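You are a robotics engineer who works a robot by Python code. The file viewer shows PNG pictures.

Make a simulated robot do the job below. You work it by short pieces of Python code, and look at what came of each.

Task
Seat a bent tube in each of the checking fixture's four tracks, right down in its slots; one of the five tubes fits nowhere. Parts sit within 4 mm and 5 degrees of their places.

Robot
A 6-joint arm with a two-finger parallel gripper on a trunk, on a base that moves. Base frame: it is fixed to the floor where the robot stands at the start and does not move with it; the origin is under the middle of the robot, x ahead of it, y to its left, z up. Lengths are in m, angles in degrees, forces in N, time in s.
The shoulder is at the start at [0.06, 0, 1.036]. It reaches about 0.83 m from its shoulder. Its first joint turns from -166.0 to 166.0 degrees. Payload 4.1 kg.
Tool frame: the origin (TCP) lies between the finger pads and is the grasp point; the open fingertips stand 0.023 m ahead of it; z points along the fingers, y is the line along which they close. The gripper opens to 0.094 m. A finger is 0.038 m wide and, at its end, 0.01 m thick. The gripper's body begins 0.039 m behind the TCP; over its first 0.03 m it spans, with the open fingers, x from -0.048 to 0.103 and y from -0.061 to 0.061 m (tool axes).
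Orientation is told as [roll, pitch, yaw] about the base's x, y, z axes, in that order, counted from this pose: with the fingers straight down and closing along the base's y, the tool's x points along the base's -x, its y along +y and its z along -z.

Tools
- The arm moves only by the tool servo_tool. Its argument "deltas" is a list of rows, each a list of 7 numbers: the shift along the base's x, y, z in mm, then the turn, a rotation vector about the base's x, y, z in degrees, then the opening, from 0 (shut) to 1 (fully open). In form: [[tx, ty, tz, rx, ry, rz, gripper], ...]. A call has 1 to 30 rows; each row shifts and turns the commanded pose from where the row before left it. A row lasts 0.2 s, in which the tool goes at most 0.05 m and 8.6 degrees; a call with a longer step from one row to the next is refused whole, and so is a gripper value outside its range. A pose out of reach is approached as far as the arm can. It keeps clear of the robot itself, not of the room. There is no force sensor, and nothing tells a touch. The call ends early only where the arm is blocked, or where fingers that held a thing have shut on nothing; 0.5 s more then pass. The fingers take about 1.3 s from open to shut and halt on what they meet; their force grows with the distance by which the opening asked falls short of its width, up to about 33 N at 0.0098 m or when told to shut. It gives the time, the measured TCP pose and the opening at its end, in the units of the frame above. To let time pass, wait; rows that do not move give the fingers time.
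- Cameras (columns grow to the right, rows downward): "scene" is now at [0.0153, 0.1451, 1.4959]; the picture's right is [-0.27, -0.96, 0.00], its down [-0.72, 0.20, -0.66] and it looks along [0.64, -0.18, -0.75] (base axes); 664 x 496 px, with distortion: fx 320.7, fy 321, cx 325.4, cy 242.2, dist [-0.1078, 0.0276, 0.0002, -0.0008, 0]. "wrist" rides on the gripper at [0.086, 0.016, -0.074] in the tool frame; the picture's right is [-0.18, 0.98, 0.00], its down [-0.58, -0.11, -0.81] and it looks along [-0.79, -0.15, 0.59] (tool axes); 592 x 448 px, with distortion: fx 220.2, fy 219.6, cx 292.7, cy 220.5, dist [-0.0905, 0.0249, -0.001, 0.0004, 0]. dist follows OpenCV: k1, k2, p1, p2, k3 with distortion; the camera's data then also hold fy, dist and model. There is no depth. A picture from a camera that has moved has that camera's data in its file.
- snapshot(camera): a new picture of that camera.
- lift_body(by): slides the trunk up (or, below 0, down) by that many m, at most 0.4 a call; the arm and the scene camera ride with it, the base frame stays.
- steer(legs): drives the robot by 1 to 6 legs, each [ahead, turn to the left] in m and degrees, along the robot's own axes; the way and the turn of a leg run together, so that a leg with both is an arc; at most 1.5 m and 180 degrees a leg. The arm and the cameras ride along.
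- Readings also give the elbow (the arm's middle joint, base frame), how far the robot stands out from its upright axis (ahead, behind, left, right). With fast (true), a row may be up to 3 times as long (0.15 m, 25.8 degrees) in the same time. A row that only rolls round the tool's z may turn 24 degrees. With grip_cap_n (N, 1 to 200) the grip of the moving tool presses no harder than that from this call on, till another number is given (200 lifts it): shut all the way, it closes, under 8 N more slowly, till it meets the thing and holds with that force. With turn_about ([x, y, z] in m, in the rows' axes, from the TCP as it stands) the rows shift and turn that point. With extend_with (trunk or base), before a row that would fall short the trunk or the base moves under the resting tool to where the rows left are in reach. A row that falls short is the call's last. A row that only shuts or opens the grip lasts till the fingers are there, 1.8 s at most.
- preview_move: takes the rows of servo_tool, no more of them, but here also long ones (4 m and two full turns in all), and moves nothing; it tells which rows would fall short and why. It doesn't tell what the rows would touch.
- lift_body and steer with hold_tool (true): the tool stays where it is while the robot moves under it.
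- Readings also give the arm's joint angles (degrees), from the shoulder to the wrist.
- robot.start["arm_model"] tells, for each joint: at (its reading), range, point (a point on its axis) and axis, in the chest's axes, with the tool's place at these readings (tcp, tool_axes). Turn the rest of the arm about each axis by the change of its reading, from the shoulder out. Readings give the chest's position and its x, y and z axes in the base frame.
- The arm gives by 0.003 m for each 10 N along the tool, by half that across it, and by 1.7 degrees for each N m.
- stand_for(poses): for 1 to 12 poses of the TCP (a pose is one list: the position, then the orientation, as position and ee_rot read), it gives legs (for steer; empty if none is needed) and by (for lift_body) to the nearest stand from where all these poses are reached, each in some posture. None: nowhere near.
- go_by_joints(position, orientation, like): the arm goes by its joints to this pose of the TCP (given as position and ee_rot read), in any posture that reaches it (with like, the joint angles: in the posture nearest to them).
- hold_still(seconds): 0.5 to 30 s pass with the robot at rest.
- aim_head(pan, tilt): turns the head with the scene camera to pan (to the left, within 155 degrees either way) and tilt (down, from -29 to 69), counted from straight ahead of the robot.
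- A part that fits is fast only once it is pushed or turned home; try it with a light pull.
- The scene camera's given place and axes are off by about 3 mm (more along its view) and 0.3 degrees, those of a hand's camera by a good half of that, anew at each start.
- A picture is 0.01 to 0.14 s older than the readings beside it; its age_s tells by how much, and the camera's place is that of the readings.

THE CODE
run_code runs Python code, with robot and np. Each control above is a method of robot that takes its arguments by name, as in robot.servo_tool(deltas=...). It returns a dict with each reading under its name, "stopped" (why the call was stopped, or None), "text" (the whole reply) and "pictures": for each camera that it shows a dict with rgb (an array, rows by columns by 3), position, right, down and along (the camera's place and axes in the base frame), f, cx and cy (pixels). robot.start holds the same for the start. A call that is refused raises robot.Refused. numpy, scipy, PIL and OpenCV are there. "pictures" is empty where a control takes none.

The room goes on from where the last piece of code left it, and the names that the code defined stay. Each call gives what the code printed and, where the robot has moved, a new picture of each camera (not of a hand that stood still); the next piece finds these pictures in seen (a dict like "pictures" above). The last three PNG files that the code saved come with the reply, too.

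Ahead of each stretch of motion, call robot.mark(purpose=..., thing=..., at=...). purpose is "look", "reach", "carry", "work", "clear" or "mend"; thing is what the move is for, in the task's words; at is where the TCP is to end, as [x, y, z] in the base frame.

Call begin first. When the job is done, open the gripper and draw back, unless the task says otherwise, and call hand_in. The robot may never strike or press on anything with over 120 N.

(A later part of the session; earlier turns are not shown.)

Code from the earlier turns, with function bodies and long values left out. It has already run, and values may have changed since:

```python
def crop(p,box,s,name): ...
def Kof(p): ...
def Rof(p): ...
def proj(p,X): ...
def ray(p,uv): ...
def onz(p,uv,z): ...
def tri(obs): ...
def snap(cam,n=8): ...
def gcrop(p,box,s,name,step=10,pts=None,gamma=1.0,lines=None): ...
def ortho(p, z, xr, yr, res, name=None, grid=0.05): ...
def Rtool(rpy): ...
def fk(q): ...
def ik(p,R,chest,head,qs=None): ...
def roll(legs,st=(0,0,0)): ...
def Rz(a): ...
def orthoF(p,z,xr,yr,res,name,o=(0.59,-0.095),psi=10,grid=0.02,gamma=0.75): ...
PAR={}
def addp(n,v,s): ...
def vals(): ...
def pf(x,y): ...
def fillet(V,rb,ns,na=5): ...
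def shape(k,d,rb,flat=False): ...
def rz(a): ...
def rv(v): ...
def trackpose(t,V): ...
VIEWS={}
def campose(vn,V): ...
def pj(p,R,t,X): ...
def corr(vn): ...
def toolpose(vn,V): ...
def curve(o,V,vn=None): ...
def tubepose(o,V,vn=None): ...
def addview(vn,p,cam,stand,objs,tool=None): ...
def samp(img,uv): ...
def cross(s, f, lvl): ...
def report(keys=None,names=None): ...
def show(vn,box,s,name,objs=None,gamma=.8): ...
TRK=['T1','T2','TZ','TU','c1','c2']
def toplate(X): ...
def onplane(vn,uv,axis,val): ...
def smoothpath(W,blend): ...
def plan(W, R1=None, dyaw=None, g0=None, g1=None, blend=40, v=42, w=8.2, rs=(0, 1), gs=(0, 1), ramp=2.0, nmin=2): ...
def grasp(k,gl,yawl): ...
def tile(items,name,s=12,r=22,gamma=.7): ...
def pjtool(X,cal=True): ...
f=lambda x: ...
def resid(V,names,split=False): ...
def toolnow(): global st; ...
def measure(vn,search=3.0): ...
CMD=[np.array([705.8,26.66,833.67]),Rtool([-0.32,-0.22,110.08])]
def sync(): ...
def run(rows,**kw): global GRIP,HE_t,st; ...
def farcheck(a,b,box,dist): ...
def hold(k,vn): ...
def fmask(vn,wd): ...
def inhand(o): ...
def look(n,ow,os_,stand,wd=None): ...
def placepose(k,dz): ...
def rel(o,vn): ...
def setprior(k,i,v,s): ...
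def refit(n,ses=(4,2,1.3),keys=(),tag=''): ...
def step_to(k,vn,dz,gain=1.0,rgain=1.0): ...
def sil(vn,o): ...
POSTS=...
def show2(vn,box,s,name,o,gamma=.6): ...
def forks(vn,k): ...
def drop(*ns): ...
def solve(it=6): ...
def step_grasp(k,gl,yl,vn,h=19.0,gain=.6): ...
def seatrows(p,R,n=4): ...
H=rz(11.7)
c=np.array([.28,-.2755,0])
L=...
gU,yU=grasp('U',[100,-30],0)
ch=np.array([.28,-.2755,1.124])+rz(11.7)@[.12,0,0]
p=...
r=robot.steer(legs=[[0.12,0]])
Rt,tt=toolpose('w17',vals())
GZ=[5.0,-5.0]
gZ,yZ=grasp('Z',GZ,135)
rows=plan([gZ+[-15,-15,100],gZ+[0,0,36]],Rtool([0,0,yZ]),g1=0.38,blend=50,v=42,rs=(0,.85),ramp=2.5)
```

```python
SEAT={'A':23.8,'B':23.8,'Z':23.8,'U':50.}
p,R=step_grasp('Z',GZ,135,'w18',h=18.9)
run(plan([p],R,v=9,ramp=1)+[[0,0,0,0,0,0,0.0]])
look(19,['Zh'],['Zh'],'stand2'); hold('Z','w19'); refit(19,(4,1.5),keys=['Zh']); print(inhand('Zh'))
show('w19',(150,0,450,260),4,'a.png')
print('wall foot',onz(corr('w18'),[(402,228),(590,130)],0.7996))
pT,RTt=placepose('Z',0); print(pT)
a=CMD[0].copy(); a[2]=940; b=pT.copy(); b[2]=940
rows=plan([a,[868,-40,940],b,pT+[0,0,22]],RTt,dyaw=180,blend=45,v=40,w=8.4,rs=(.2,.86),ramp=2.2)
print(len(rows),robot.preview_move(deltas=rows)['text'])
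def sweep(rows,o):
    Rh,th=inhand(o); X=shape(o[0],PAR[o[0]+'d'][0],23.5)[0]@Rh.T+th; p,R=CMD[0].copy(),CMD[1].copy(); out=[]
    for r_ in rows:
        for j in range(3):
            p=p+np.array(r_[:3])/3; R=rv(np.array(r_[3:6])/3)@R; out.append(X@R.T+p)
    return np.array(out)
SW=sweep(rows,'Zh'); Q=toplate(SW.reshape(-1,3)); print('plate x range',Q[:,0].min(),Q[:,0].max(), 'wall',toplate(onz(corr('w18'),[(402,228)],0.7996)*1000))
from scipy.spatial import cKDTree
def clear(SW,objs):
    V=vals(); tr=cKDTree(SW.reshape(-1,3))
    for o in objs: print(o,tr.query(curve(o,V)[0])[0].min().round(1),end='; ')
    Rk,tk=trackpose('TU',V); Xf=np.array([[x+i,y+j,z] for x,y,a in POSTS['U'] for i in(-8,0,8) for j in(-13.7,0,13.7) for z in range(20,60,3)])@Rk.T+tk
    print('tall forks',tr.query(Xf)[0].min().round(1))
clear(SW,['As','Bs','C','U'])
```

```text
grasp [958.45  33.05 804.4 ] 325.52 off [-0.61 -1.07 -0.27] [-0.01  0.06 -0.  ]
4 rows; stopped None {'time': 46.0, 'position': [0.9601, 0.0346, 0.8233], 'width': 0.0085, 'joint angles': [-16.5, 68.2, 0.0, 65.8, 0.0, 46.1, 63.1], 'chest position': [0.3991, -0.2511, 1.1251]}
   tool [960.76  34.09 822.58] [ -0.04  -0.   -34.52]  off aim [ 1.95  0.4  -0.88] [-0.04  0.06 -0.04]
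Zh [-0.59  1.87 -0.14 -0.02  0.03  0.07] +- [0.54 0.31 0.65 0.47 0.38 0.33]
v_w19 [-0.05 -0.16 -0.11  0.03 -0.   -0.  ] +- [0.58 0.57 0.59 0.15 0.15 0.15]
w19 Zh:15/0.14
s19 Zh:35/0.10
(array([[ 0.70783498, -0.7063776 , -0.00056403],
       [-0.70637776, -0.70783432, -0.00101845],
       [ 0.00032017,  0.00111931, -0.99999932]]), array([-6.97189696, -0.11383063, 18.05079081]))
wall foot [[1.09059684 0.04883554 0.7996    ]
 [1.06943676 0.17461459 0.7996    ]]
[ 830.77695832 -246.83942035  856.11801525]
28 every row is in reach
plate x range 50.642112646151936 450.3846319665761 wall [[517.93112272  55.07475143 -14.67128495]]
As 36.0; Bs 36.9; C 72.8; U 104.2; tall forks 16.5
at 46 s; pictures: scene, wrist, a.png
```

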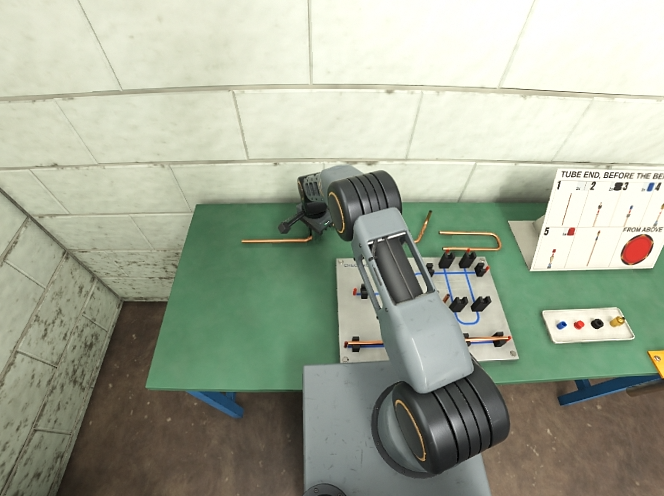

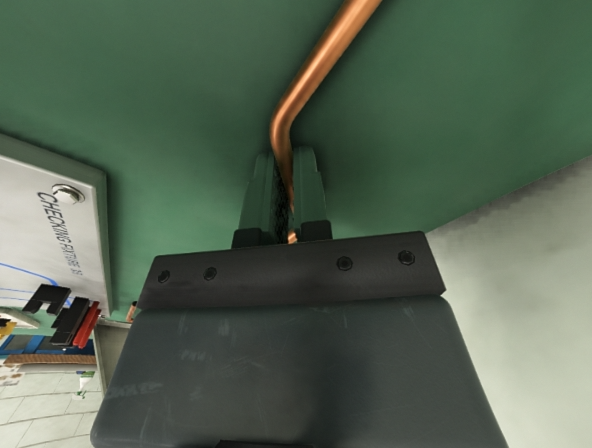

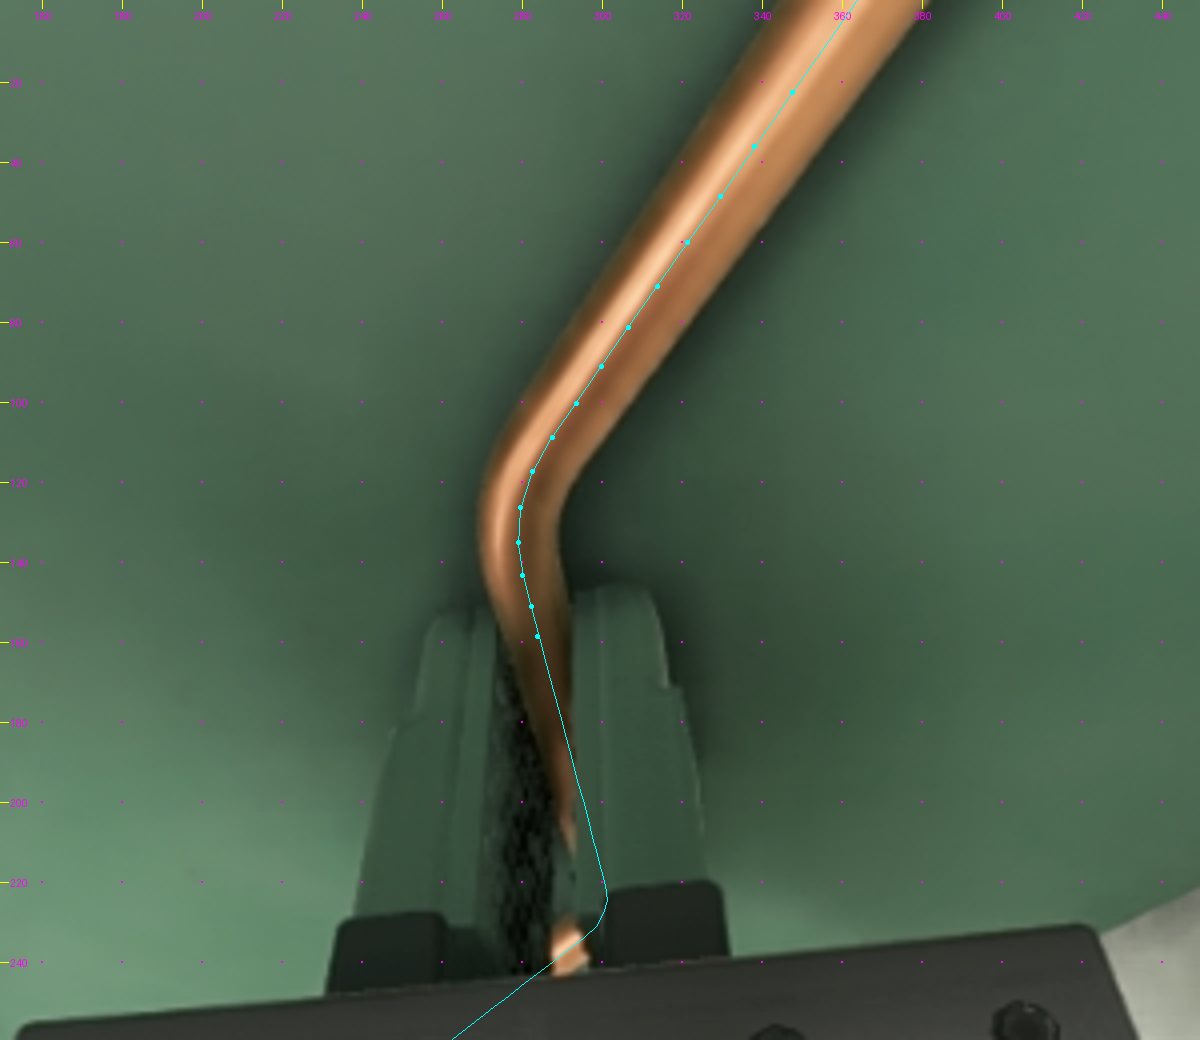

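```python
robot.mark(purpose="carry",thing="offset tube to the long back track",at=list(pT/1000))
run(rows)
look(20,['T1','T2','TU','TZ','c1','c2','Zh','As','Bs'],['T1','TZ','Zh','As'],'stand2'); refit(20,keys=['wrist','plate','TZ','Zh']); rel('Zh','w20'); report(['v_w19'],['w19','s19'])
show('w20',(0,0,500,280),3,'a.png'); gcrop(VIEWS['s20']['p'],(330,230,500,330),7,'b.png',gamma=.7,lines=sil('s20','Zh'))
show2('w20',(200,0,420,260),4,'c.png','Zh')
```

```text
28 rows; stopped None {'time': 52.0, 'position': [0.8325, -0.2467, 0.8775], 'width': 0.0085, 'joint angles': [13.5, 36.7, 0.0, 121.7, 0.7, 21.4, -146.9], 'chest position': [0.3993, -0.2511, 1.1252]}
   tool [ 831.1  -248.42  876.93] [ -0.32   0.1  144.68]  off aim [ 0.33 -1.58 -1.19] [ 0.14 -0.26 -0.34]
wrist [ 1.4  -0.41 -1.26 -0.12  0.04  0.1 ] +- [0.21 0.44 0.4  0.06 0.06 0.05]
plate [590.   -95.   814.51   9.95] +- [0.01 0.01 0.56 0.06]
TZ [ 206.07 -186.16  110.07   59.91  195.23] +- [0.35 0.33 0.31 0.16 0.31]
Zh [-0.77  1.85  0.25 -0.13  0.12  0.04] +- [0.4  0.26 0.57 0.43 0.34 0.2 ]
v_w20 [-0.44  0.51 -0.41 -0.07 -0.03 -0.02] +- [0.45 0.43 0.41 0.11 0.11 0.1 ]
w20 T1:2/0.05 T2:2/0.07 TU:4/0.05 TZ:3/0.06 c1:4/0.09 c2:9/0.10 Zh:13/0.41 As:1/0.76 Bs:3/0.14
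s20 TZ:13/0.03 Zh:26/0.26 As:40/0.15
Zh w20 at the forks (track axes): [[0.95, -0.66, 20.86], [0.65, -0.66, 20.82], [0.07, -0.95, 21.03], [-0.62, -0.95, 20.95]] rot [ 0.03 -0.25 -0.27]
v_w19 [-0.03 -0.14 -0.12  0.03 -0.    0.  ] +- [0.58 0.57 0.59 0.15 0.15 0.15]
w19 Zh:15/0.23
s19 Zh:35/0.10
at 52 s; pictures: scene, wrist, a.png, b.png, c.png
```

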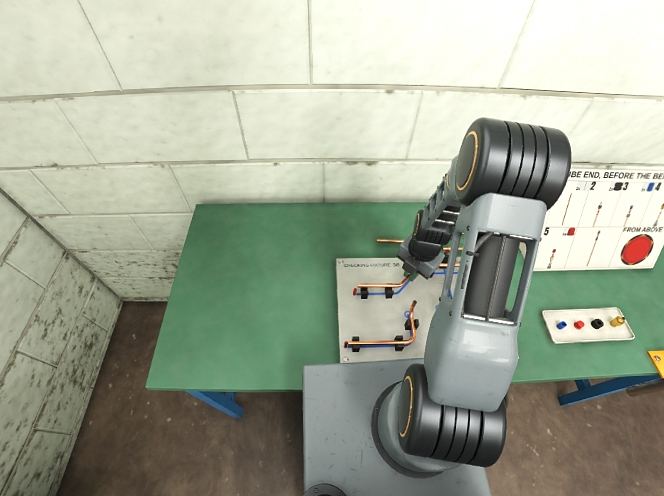

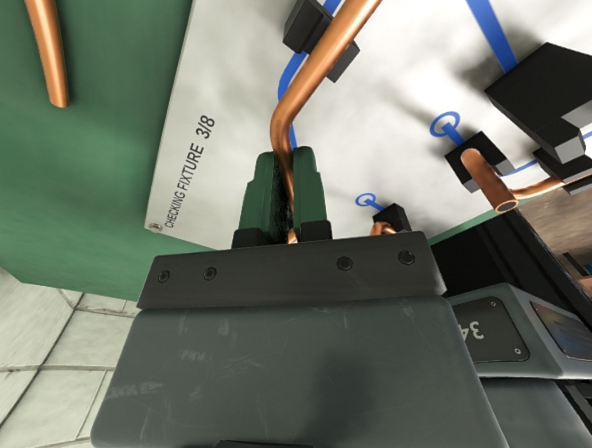

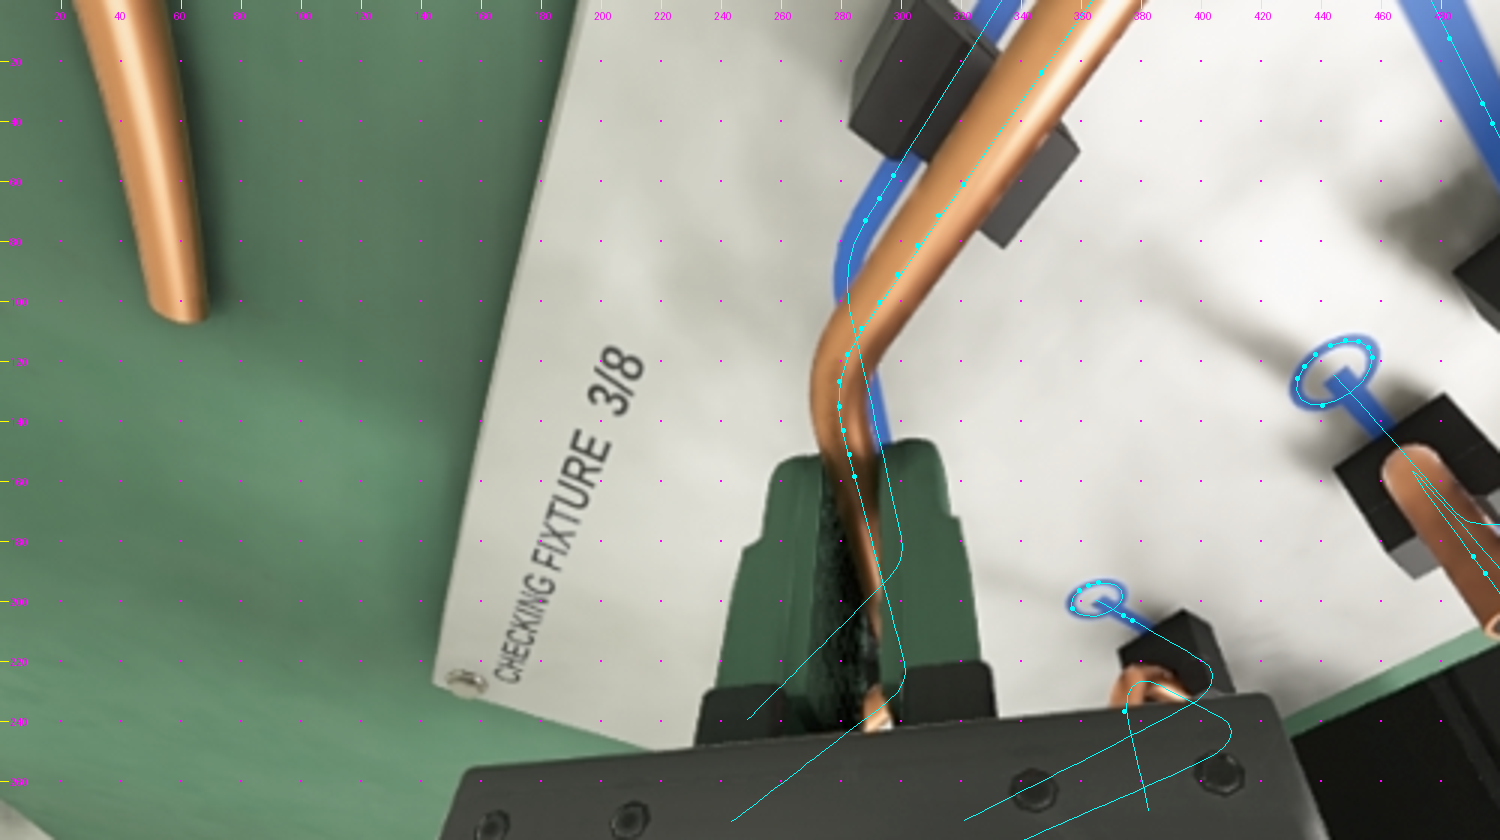

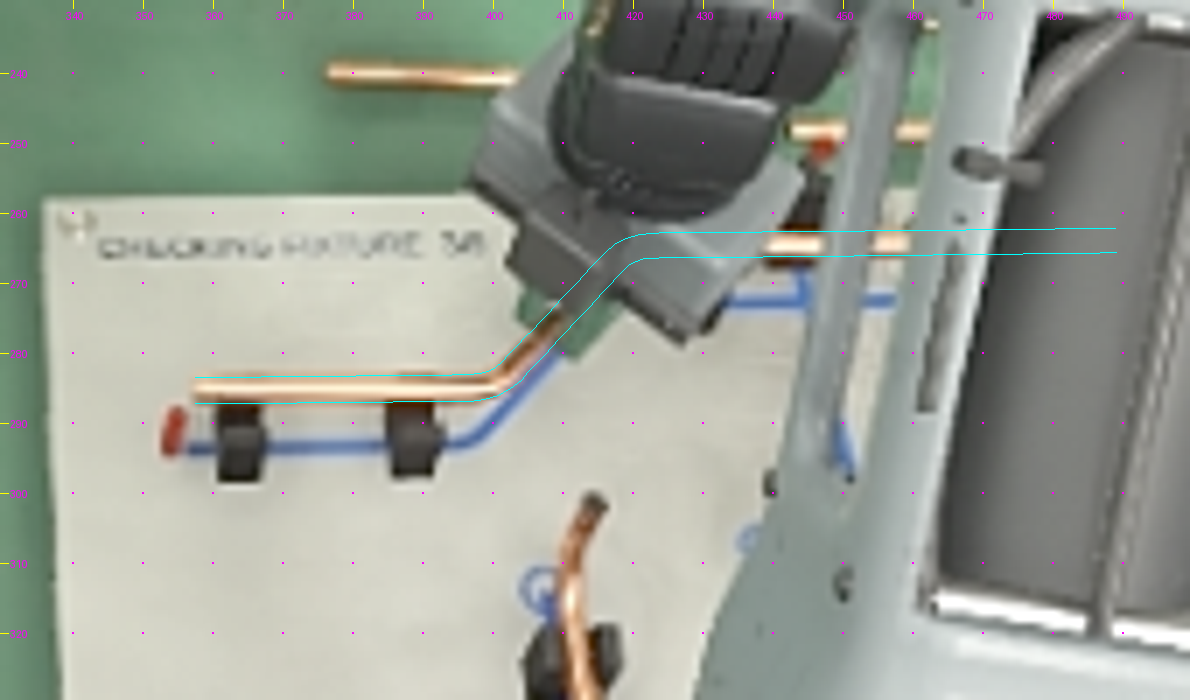

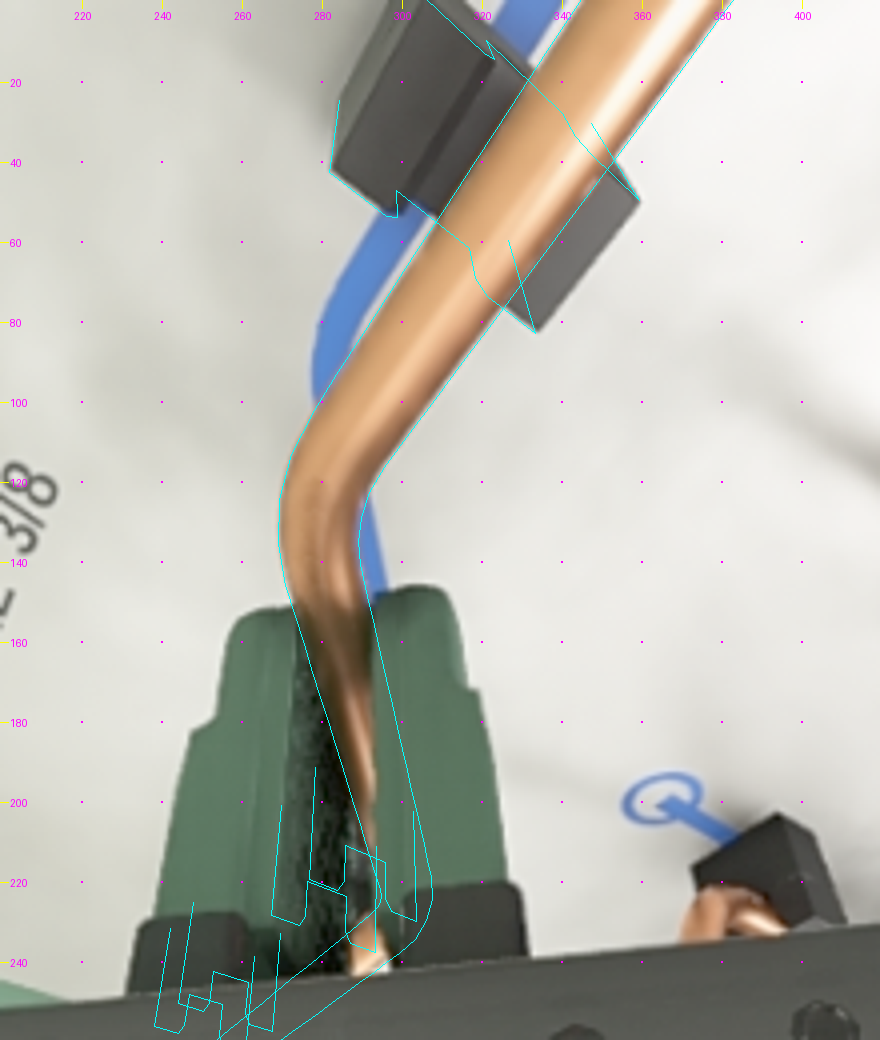

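```python
p,R=step_to('Z','w20',10.0,0.8,0.7)
run(plan([p],R,v=8,ramp=1))
look(21,['T1','T2','TU','TZ','c1','c2','Zh'],['TZ','Zh','As'],'stand2'); refit(21,(3,1.5),keys=['Zh']); rel('Zh','w21')
gcrop(VIEWS['s21']['p'],(330,230,500,330),7,'b.png',gamma=.7,lines=sil('s21','Zh'))
show2('w21',(200,0,420,260),4,'c.png','Zh')
```

```text
step [ -0.33   0.62 -10.95] [-0.05  0.17  0.19]
3 rows; stopped None {'time': 53.0, 'position': [0.8305, -0.2472, 0.8677], 'width': 0.0085, 'joint angles': [13.5, 38.7, 0.0, 121.0, 0.5, 20.7, -147.2], 'chest position': [0.399, -0.2512, 1.1252]}
   tool [ 831.32 -247.86  866.05] [  0.05  -0.33 145.23]  off aim [ 0.88 -1.64 -1.12] [0.13 0.13 0.02]
Zh [-0.85  1.8   0.43 -0.12  0.09  0.09] +- [0.36 0.24 0.55 0.43 0.33 0.18]
v_w21 [ 0.26  0.51 -0.19 -0.07 -0.03  0.03] +- [0.42 0.41 0.35 0.1  0.1  0.1 ]
w21 T1:2/0.01 T2:1/0.09 TU:4/0.07 c1:7/0.07 c2:10/0.07 Zh:13/0.51
s21 Zh:21/0.27 As:40/0.10
Zh w21 at the forks (track axes): [[-0.78, -0.61, 10.0], [-0.56, -0.61, 9.92], [-0.15, -0.41, 9.38], [0.35, -0.4, 9.19]] rot [0.07 0.36 0.2 ]
at 53 s; pictures: scene, wrist, b.png, c.png
```

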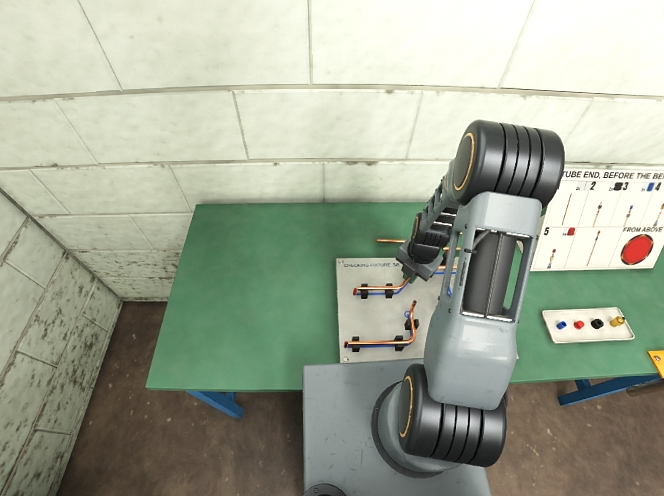

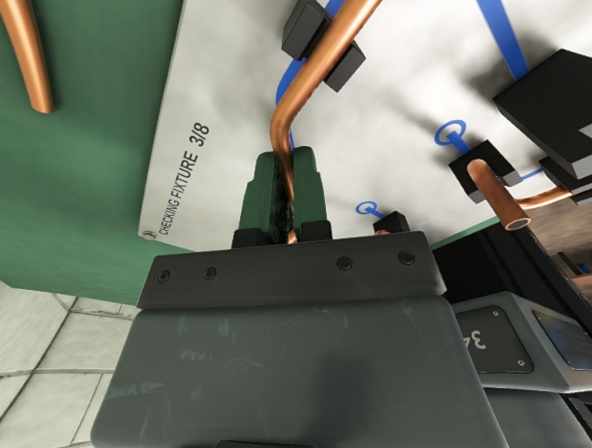

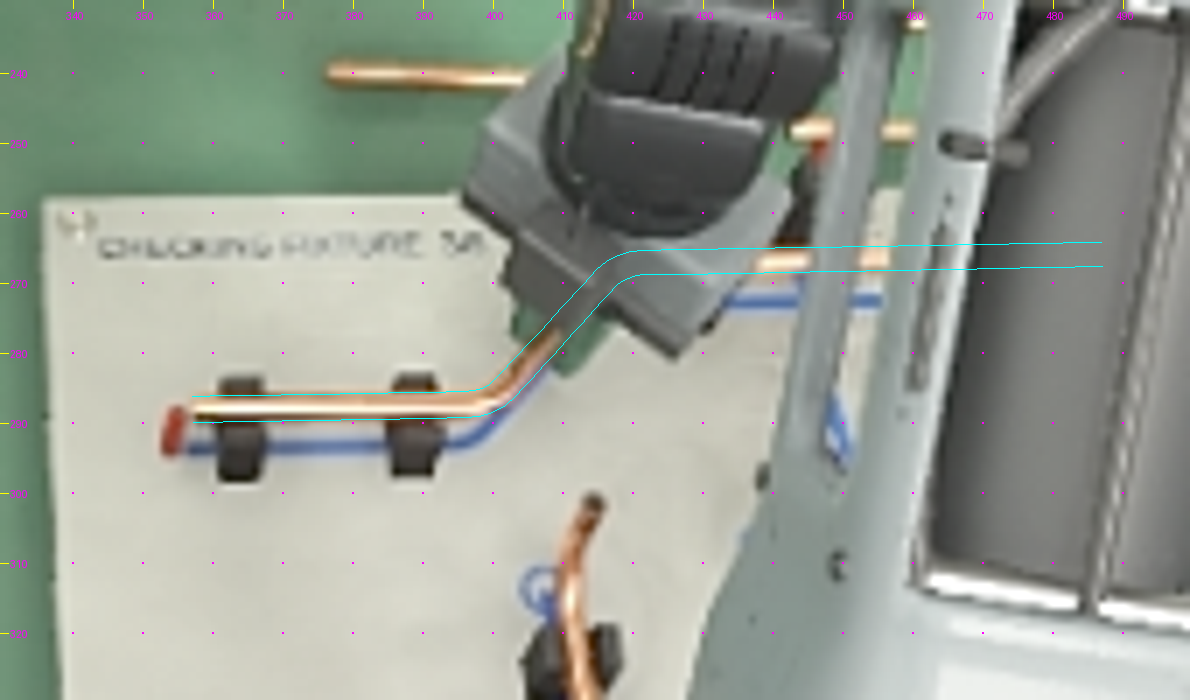

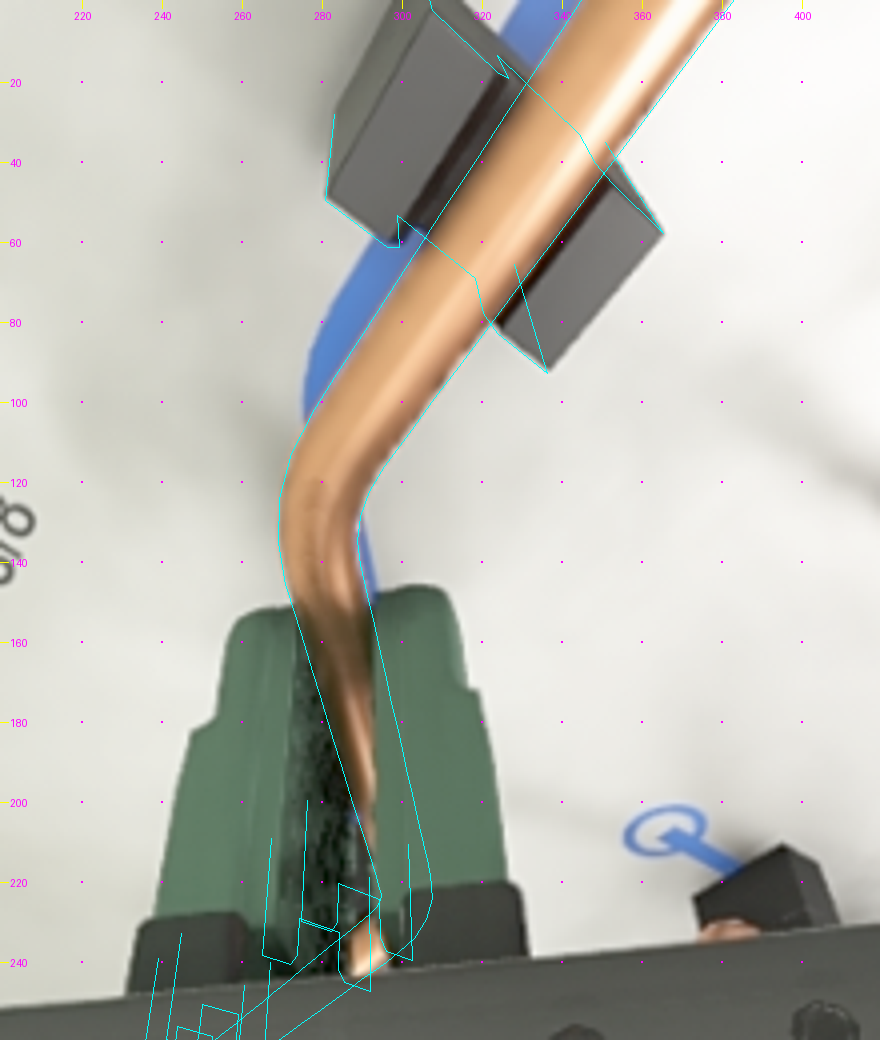

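```python
p,R=step_to('Z','w21',-1.5,0.8,0.5)
robot.mark(purpose="work",thing="press the offset tube down into its slots",at=list(p/1000))
run(seatrows(p,R))
look(22,['T1','T2','TU','TZ','c1','c2','Zh'],['TZ'],'stand2'); refit(22,(3,1.5),keys=['Zh']); rel('Zh','w22')
gcrop(VIEWS['s22']['p'],(330,230,500,330),7,'b.png',gamma=.7,lines=sil('s22','Zh'))
show2('w22',(200,0,420,260),4,'c.png','Zh')
```

```text
step [  0.11   0.44 -11.12] [-0.01 -0.18 -0.1 ]
4 rows; stopped None {'time': 54.0, 'position': [0.8319, -0.2475, 0.8573], 'width': 0.0085, 'joint angles': [13.4, 40.1, 0.0, 120.9, 0.6, 18.7, -147.0], 'chest position': [0.3991, -0.2512, 1.1253]}
   tool [ 831.47 -246.64  856.52] [ -0.24   0.09 145.09]  off aim [ 0.91 -0.86  0.47] [ 0.13 -0.19 -0.03]
Zh [-0.85  1.8   0.45 -0.14  0.11  0.1 ] +- [0.36 0.23 0.55 0.42 0.32 0.17]
v_w22 [ 0.44  0.53 -0.37 -0.05  0.01 -0.01] +- [0.41 0.4  0.32 0.1  0.1  0.1 ]
w22 T1:2/0.03 T2:1/0.17 TU:3/0.05 c1:8/0.05 c2:9/0.07 Zh:11/0.13
s22 TZ:1/0.01
Zh w22 at the forks (track axes): [[-0.24, 0.24, -0.05], [-0.15, 0.24, 0.02], [0.02, 0.33, 0.3], [0.23, 0.33, 0.45]] rot [-0.06 -0.15  0.08]
at 54 s; pictures: scene, wrist, b.png, c.png
```

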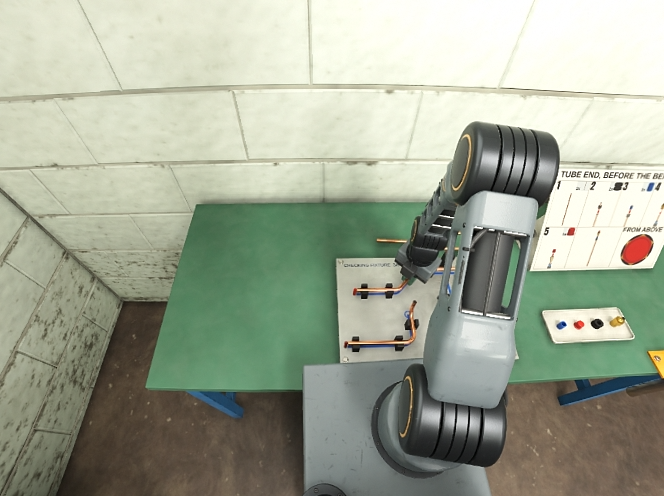

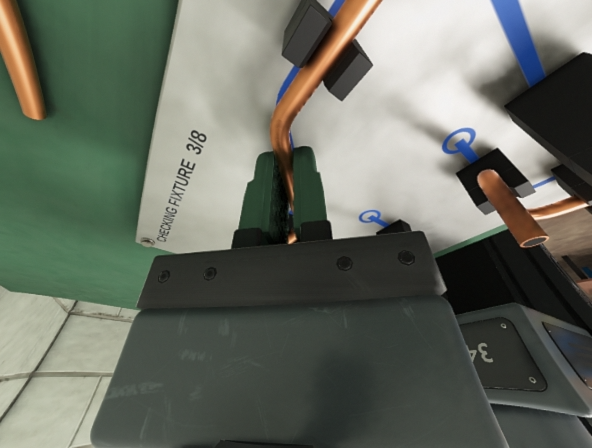

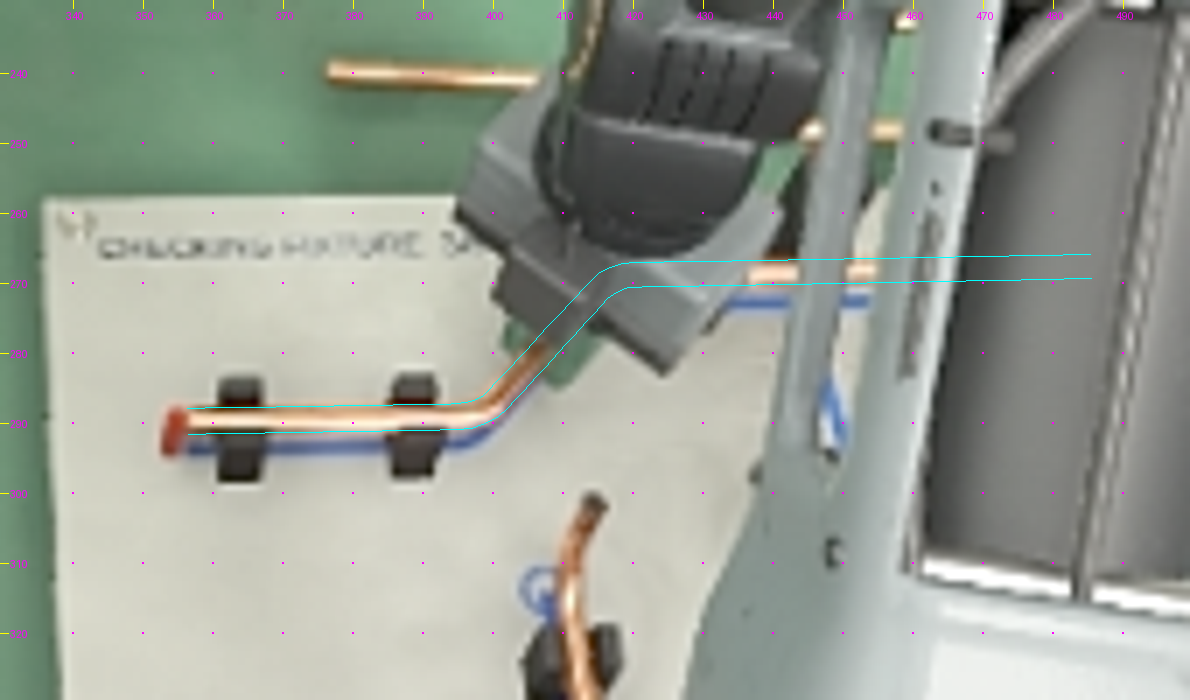

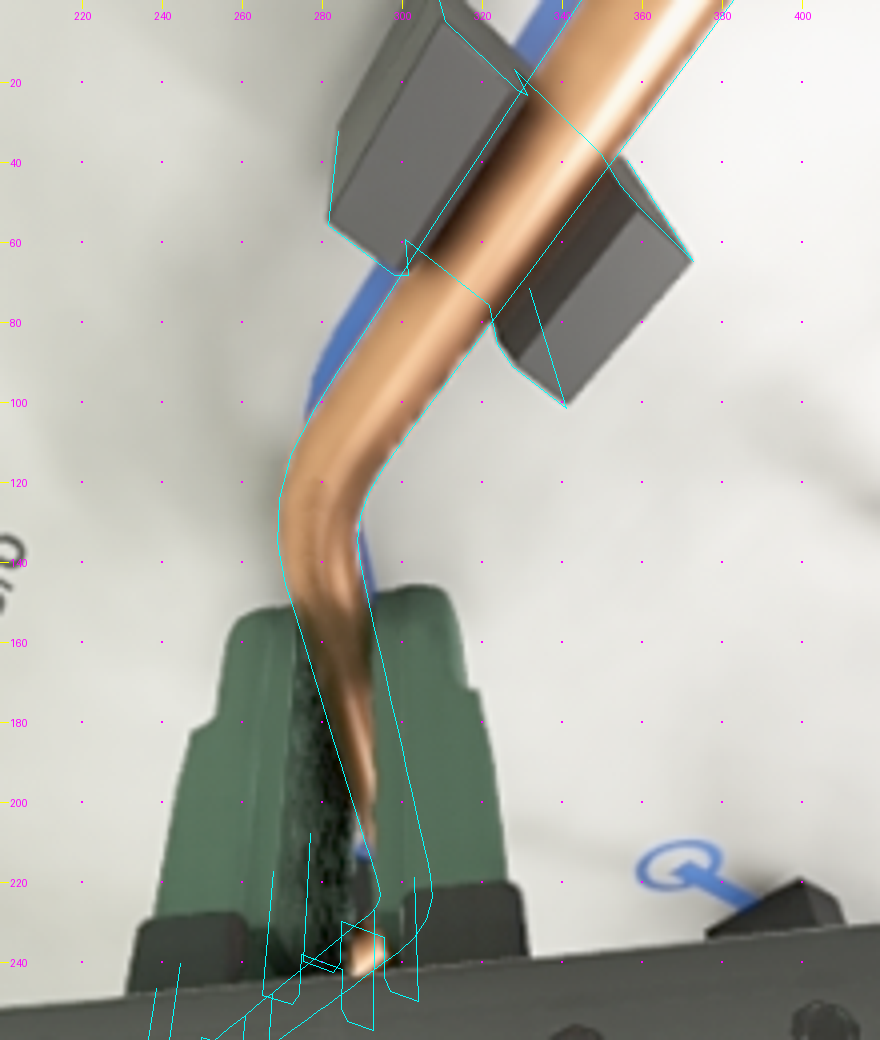

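```python
robot.mark(purpose="clear",thing="offset tube in its track",at=list(CMD[0]/1000))
run([[0,0,0,0,0,0,0.33]])
GU=[90,-30]
gU,yU=grasp('U',GU,0); print(gU,yU)
robot.mark(purpose="reach",thing="U-shaped tube",at=list((gU+[0,0,19])/1000))
a=CMD[0].copy(); a[2]=935; b=gU.copy(); b[2]=935
rows=plan([a,b,gU+[0,0,38]],Rtool([0,0,yU]),g1=0.38,blend=40,v=40,rs=(.15,.75),gs=(.15,.5),ramp=2.5)
print(robot.preview_move(deltas=rows)['text'])
run(rows)
addp('Zs',[0,0,23.8,0,0,0],[1,1,2,1,1,.5])
drop('s22','s21','s13','s12')
look(23,['U','C','Zs','TZ','TU'],['T1','TZ','As','Zs','C','U'],'stand2'); refit(23,keys=['stand2','ztube','plate','U','Ud','Zs'])
show('w23',(100,0,592,300),3,'a.png'); show('s23',(320,190,560,370),5,'b.png')
```

```text
1 rows; stopped None {'time': 54.8, 'position': [0.8304, -0.246, 0.8565], 'width': 0.031, 'joint angles': [13.4, 40.3, 0.0, 121.0, 0.6, 18.5, -147.0], 'chest position': [0.3991, -0.2512, 1.1251]}
   tool [ 830.87 -247.    855.75] [ -0.25   0.16 145.05]  off aim [ 0.32 -1.22 -0.3 ] [ 0.1  -0.25 -0.06]
[1039.77997627 -437.77224     804.82303243] 98.13483716884174
every row is in reach
14 rows; stopped None {'time': 58.0, 'position': [1.0422, -0.4376, 0.8419], 'width': 0.0344, 'joint angles': [31.0, 75.9, 0.0, 46.1, 0.2, 57.8, -117.4], 'chest position': [0.3993, -0.2513, 1.1252]}
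   tool [1041.43 -437.15  841.28] [-0.27 -0.04 98.26]  off aim [ 1.65  0.63 -1.54] [ 0.08 -0.26  0.13]
stand2 [-0.37  0.04  0.02] +- [0.36 0.4  0.05]
ztube [804.76] +- [0.61]
plate [590.   -95.   814.67   9.97] +- [0.01 0.01 0.6  0.06]
U [1023.02 -531.23   98.19] +- [0.54 0.57 0.12]
Ud [ 59.83 184.84] +- [0.12 0.27]
Zs [-0.07  0.02 23.48 -0.18 -0.08  0.16] +- [0.69 0.72 1.23 0.43 0.97 0.34]
v_w23 [ 0.15  0.05 -0.54 -0.03  0.12 -0.1 ] +- [0.46 0.4  0.43 0.11 0.11 0.08]
w23 U:70/0.14 Zs:5/0.13 TZ:1/0.17 TU:9/0.13
s23 As:40/0.14 Zs:33/0.18 C:47/0.11 U:30/0.32
at 58 s; pictures: scene, wrist, a.png, b.png
```

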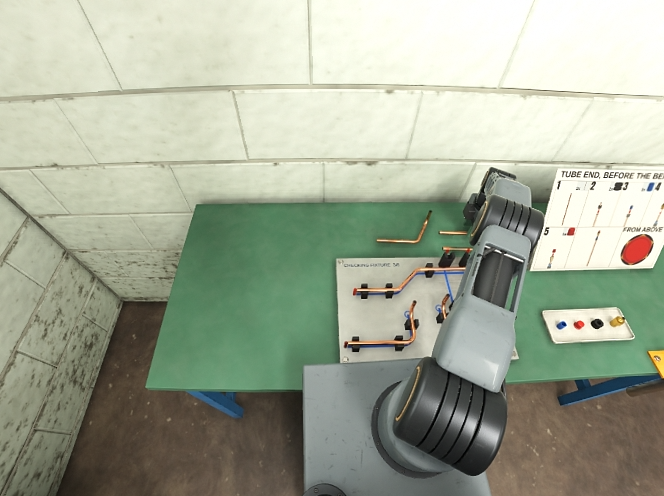

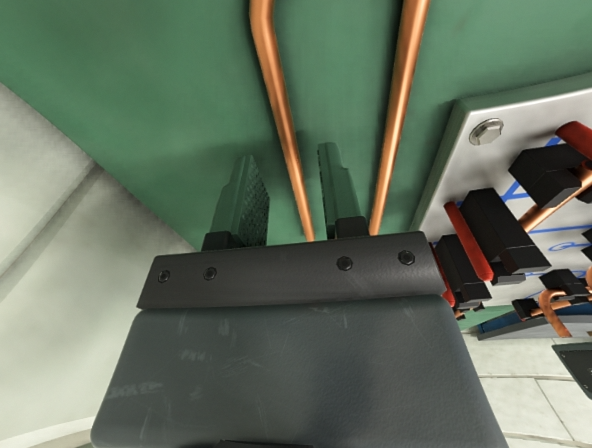

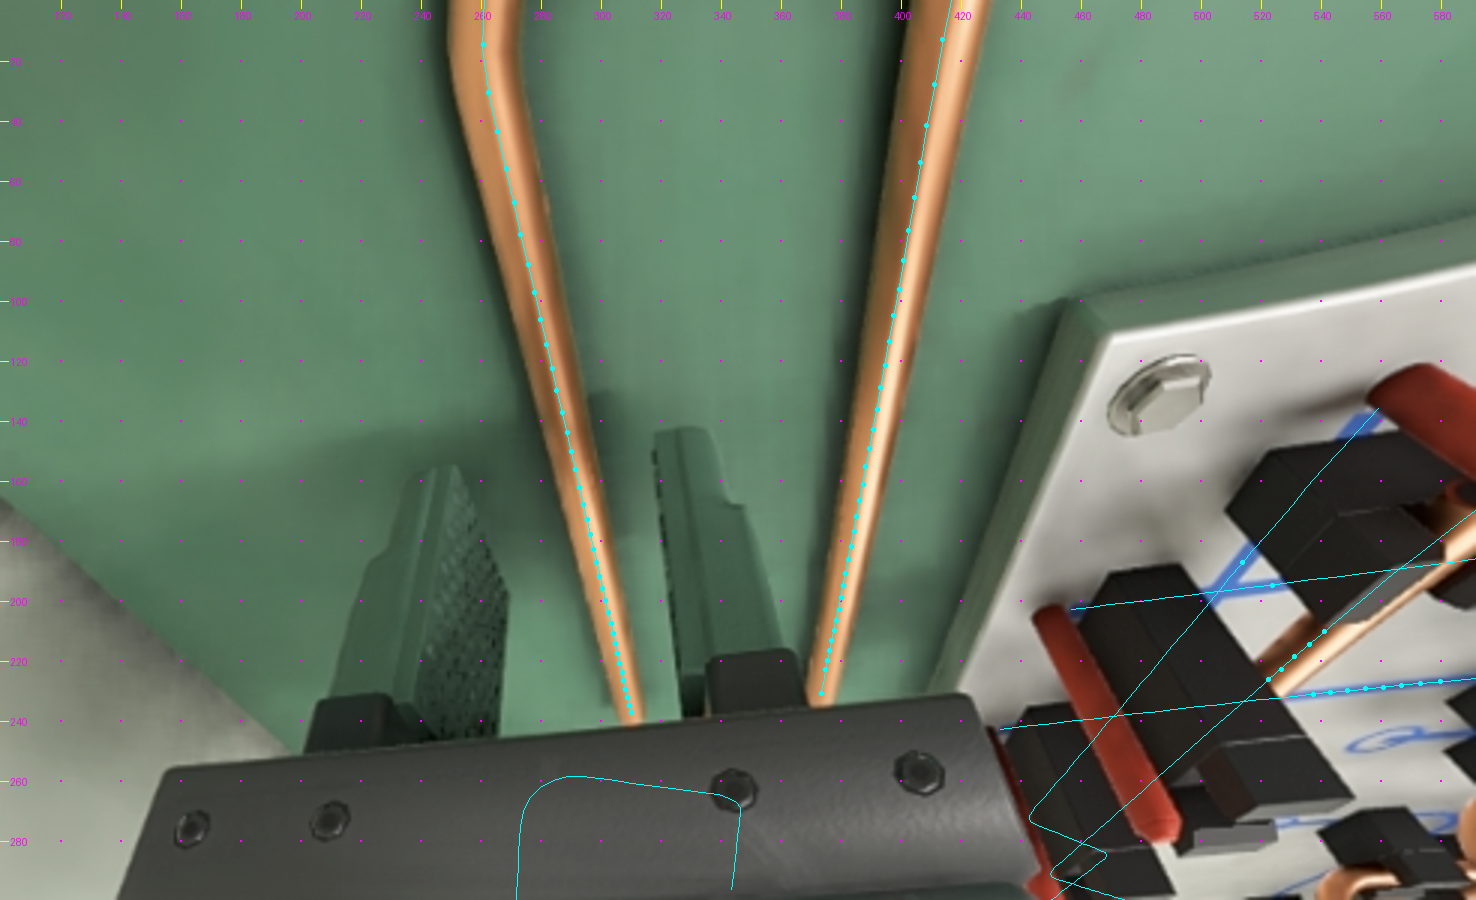

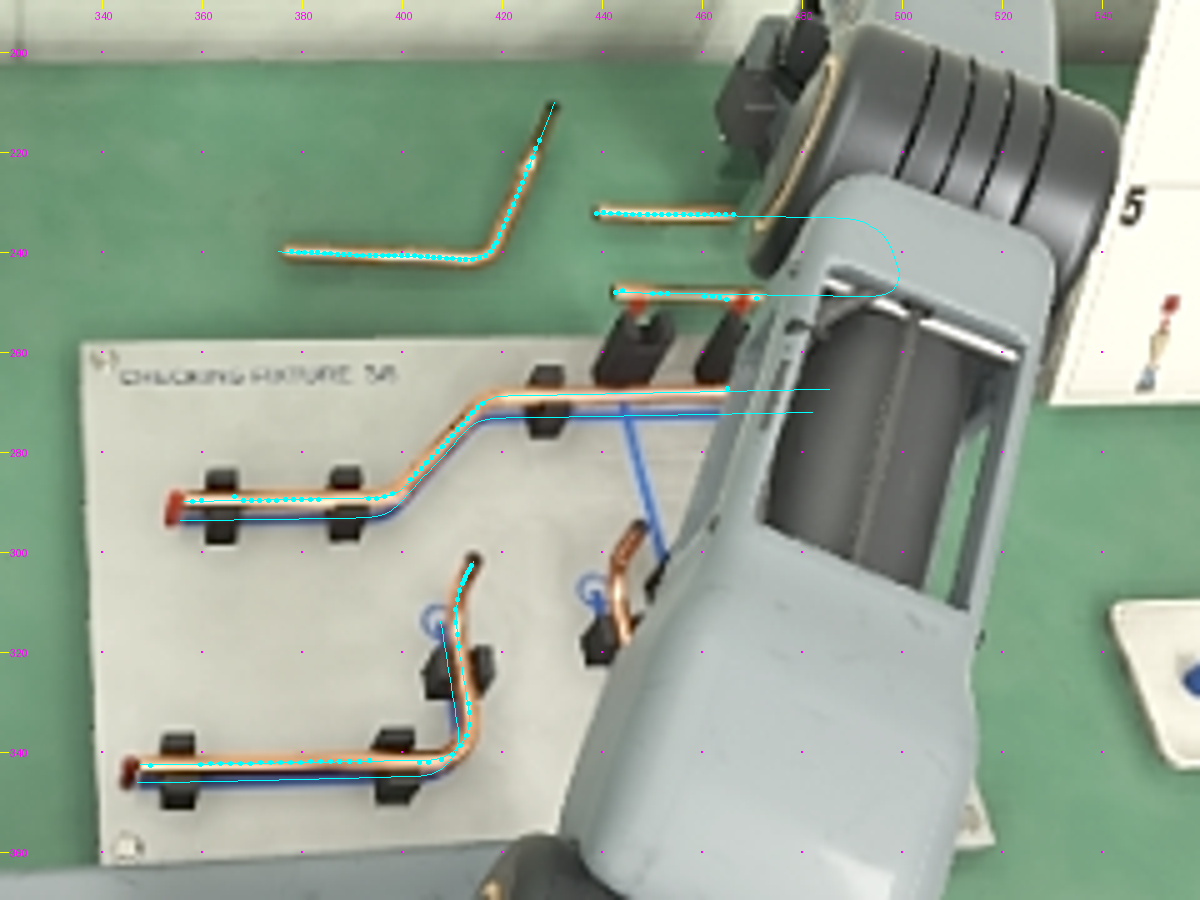

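```python
GU=[80,-30]
p,R=step_grasp('U',GU,0,'w23',h=18.9)
robot.mark(purpose="reach",thing="U-shaped tube",at=list(p/1000))
run(plan([p],R,v=10,ramp=1)+[[0,0,0,0,0,0,0.0]])
look(24,['Uh','TU'],['Uh'],'stand2'); hold('U','w24'); refit(24,(5,3,1.5),keys=['Uh']); print(inhand('Uh'))
show('w24',(200,0,592,300),3,'a.png')
pT,RTt=placepose('U',0); print(pT)
a=CMD[0].copy(); a[2]=935; b=pT.copy(); b[2]=935
rows=plan([a,b,pT+[0,0,19]],RTt,blend=28,v=32,w=8,rs=(.28,.9),ramp=2.5)
print(len(rows),robot.preview_move(deltas=rows)['text'])
SW=sweep(rows,'Uh'); Q=toplate(SW.reshape(-1,3)); print(Q.min(0),Q.max(0)); clear(SW,['As','Bs','C','Zs']); clear(SW[:len(SW)*2//3],[])
```

```text
grasp [1041.32 -447.78  804.76] 98.19 off [ 0.95  0.39 -1.14] [ 0.1  -0.27  0.3 ]
5 rows; stopped None {'time': 60.3, 'position': [1.0425, -0.4485, 0.8235], 'width': 0.0082, 'joint angles': [31.8, 80.0, 0.0, 41.2, 0.0, 58.9, -117.7], 'chest position': [0.3992, -0.2512, 1.1252]}
   tool [1041.74 -448.49  823.42] [ 0.09  0.   97.92]  off aim [ 0.99 -0.48 -0.92] [ 0.04 -0.08 -0.09]
Uh [ 0.08 -0.09  0.09  0.21  0.09  0.15] +- [0.32 0.22 0.51 0.44 0.3  0.16]
v_w24 [ 0.06  0.11 -0.13 -0.02  0.02  0.02] +- [0.58 0.5  0.56 0.13 0.14 0.12]
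w24 Uh:45/0.23 TU:4/0.02
s24 Uh:32/0.53
(array([[-0.99999711,  0.00188216, -0.00149743],
       [ 0.00187447,  0.99998514,  0.00511832],
       [ 0.00150704,  0.00511549, -0.99998578]]), array([79.5357331 , 29.75232354, 18.78621792]))
[ 815.42703923 -422.27637275  883.47330562]
18 every row is in reach
[  85.86803919 -504.44605118   -7.41135042] [ 386.16111976 -278.82709045  101.63890458]
As 124.9; Bs 39.8; C 48.9; Zs 45.0; tall forks 10.0
tall forks 42.4
at 60 s; pictures: scene, wrist, a.png
```

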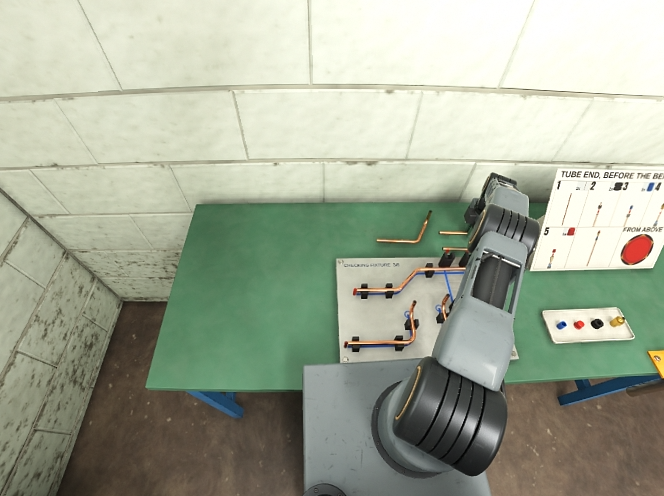

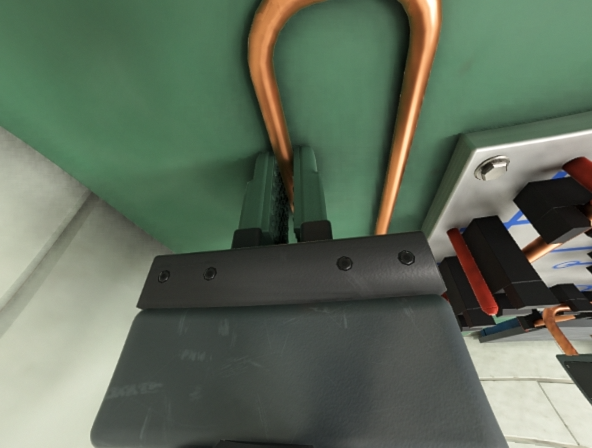

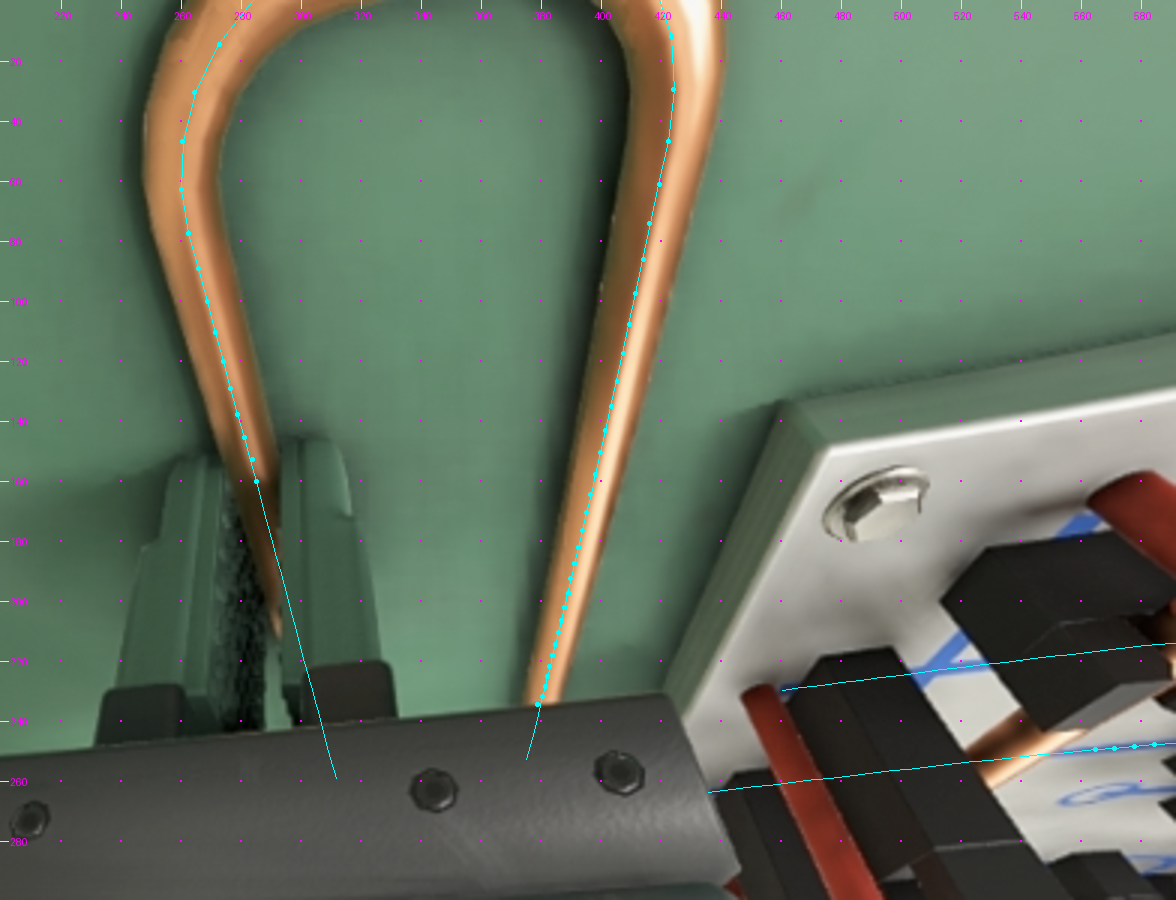

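```python
robot.mark(purpose="carry",thing="U-shaped tube to the tall U track",at=list(pT/1000))
run(rows)
drop('s24')
look(25,['T1','T2','TU','TZ','c1','c2','Uh','As','Bs','Zs'],['Uh','As','C'],'stand2'); refit(25,keys=['wrist','plate','TU','Uh','Zs','As','Bs']); rel('Uh','w25'); report(['v_w24'],['w24'])
show('w25',(130,0,592,280),3,'a.png'); gcrop(VIEWS['s25']['p'],(400,230,520,340),7,'b.png',gamma=.7,lines=sil('s25','Uh'))
show2('w25',(200,0,470,260),4,'c.png','Uh')
```

```text
18 rows; stopped None {'time': 64.3, 'position': [0.8165, -0.4216, 0.9001], 'width': 0.0082, 'joint angles': [39.3, 35.8, 0.0, 116.0, 0.7, 28.3, -37.8], 'chest position': [0.3993, -0.2512, 1.1252]}
   tool [ 816.98 -421.57  900.54] [ 0.22 -0.18 10.04]  off aim [ 1.55  0.71 -1.93] [-0.06 -0.1   0.17]
wrist [ 1.36 -0.14 -1.53 -0.13  0.07  0.1 ] +- [0.2  0.4  0.36 0.05 0.06 0.05]
plate [590.   -95.   814.74   9.97] +- [0.01 0.01 0.51 0.06]
TU [  85.89 -331.36   59.72  184.83] +- [0.34 0.31 0.09 0.31]
Uh [ 0.08 -0.14  0.15  0.04 -0.01  0.22] +- [0.29 0.21 0.51 0.43 0.31 0.16]
Zs [-0.34  0.22 23.61 -0.02 -0.03  0.05] +- [0.43 0.55 0.39 0.2  0.56 0.17]
As [-0.22  0.36 24.22  0.1   0.36 -0.39] +- [0.31 0.45 0.53 0.31 0.84 0.18]
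Bs [ 0.03 -0.45 23.93 -0.14  0.34  0.  ] +- [0.28 0.33 0.57 0.51 0.45 0.2 ]
v_w25 [-0.28  0.18 -0.18  0.02 -0.05  0.15] +- [0.37 0.42 0.37 0.1  0.09 0.07]
w25 TU:18/0.04 TZ:30/0.04 c2:1/0.03 Uh:28/0.38 Bs:11/0.21 Zs:24/0.05
s25 Uh:18/0.17 As:40/0.14 C:48/0.12
Uh w25 at the forks (track axes): [[1.24, 0.11, 17.27], [1.24, 0.09, 17.71], [1.23, 0.11, 17.09], [1.23, 0.09, 17.53]] rot [ 0.18 -0.19 -0.01]
v_w24 [ 0.01  0.1  -0.02 -0.02  0.01  0.03] +- [0.6  0.5  0.59 0.13 0.15 0.12]
w24 Uh:45/0.24 TU:4/0.02
at 64 s; pictures: scene, wrist, a.png, b.png, c.png
```

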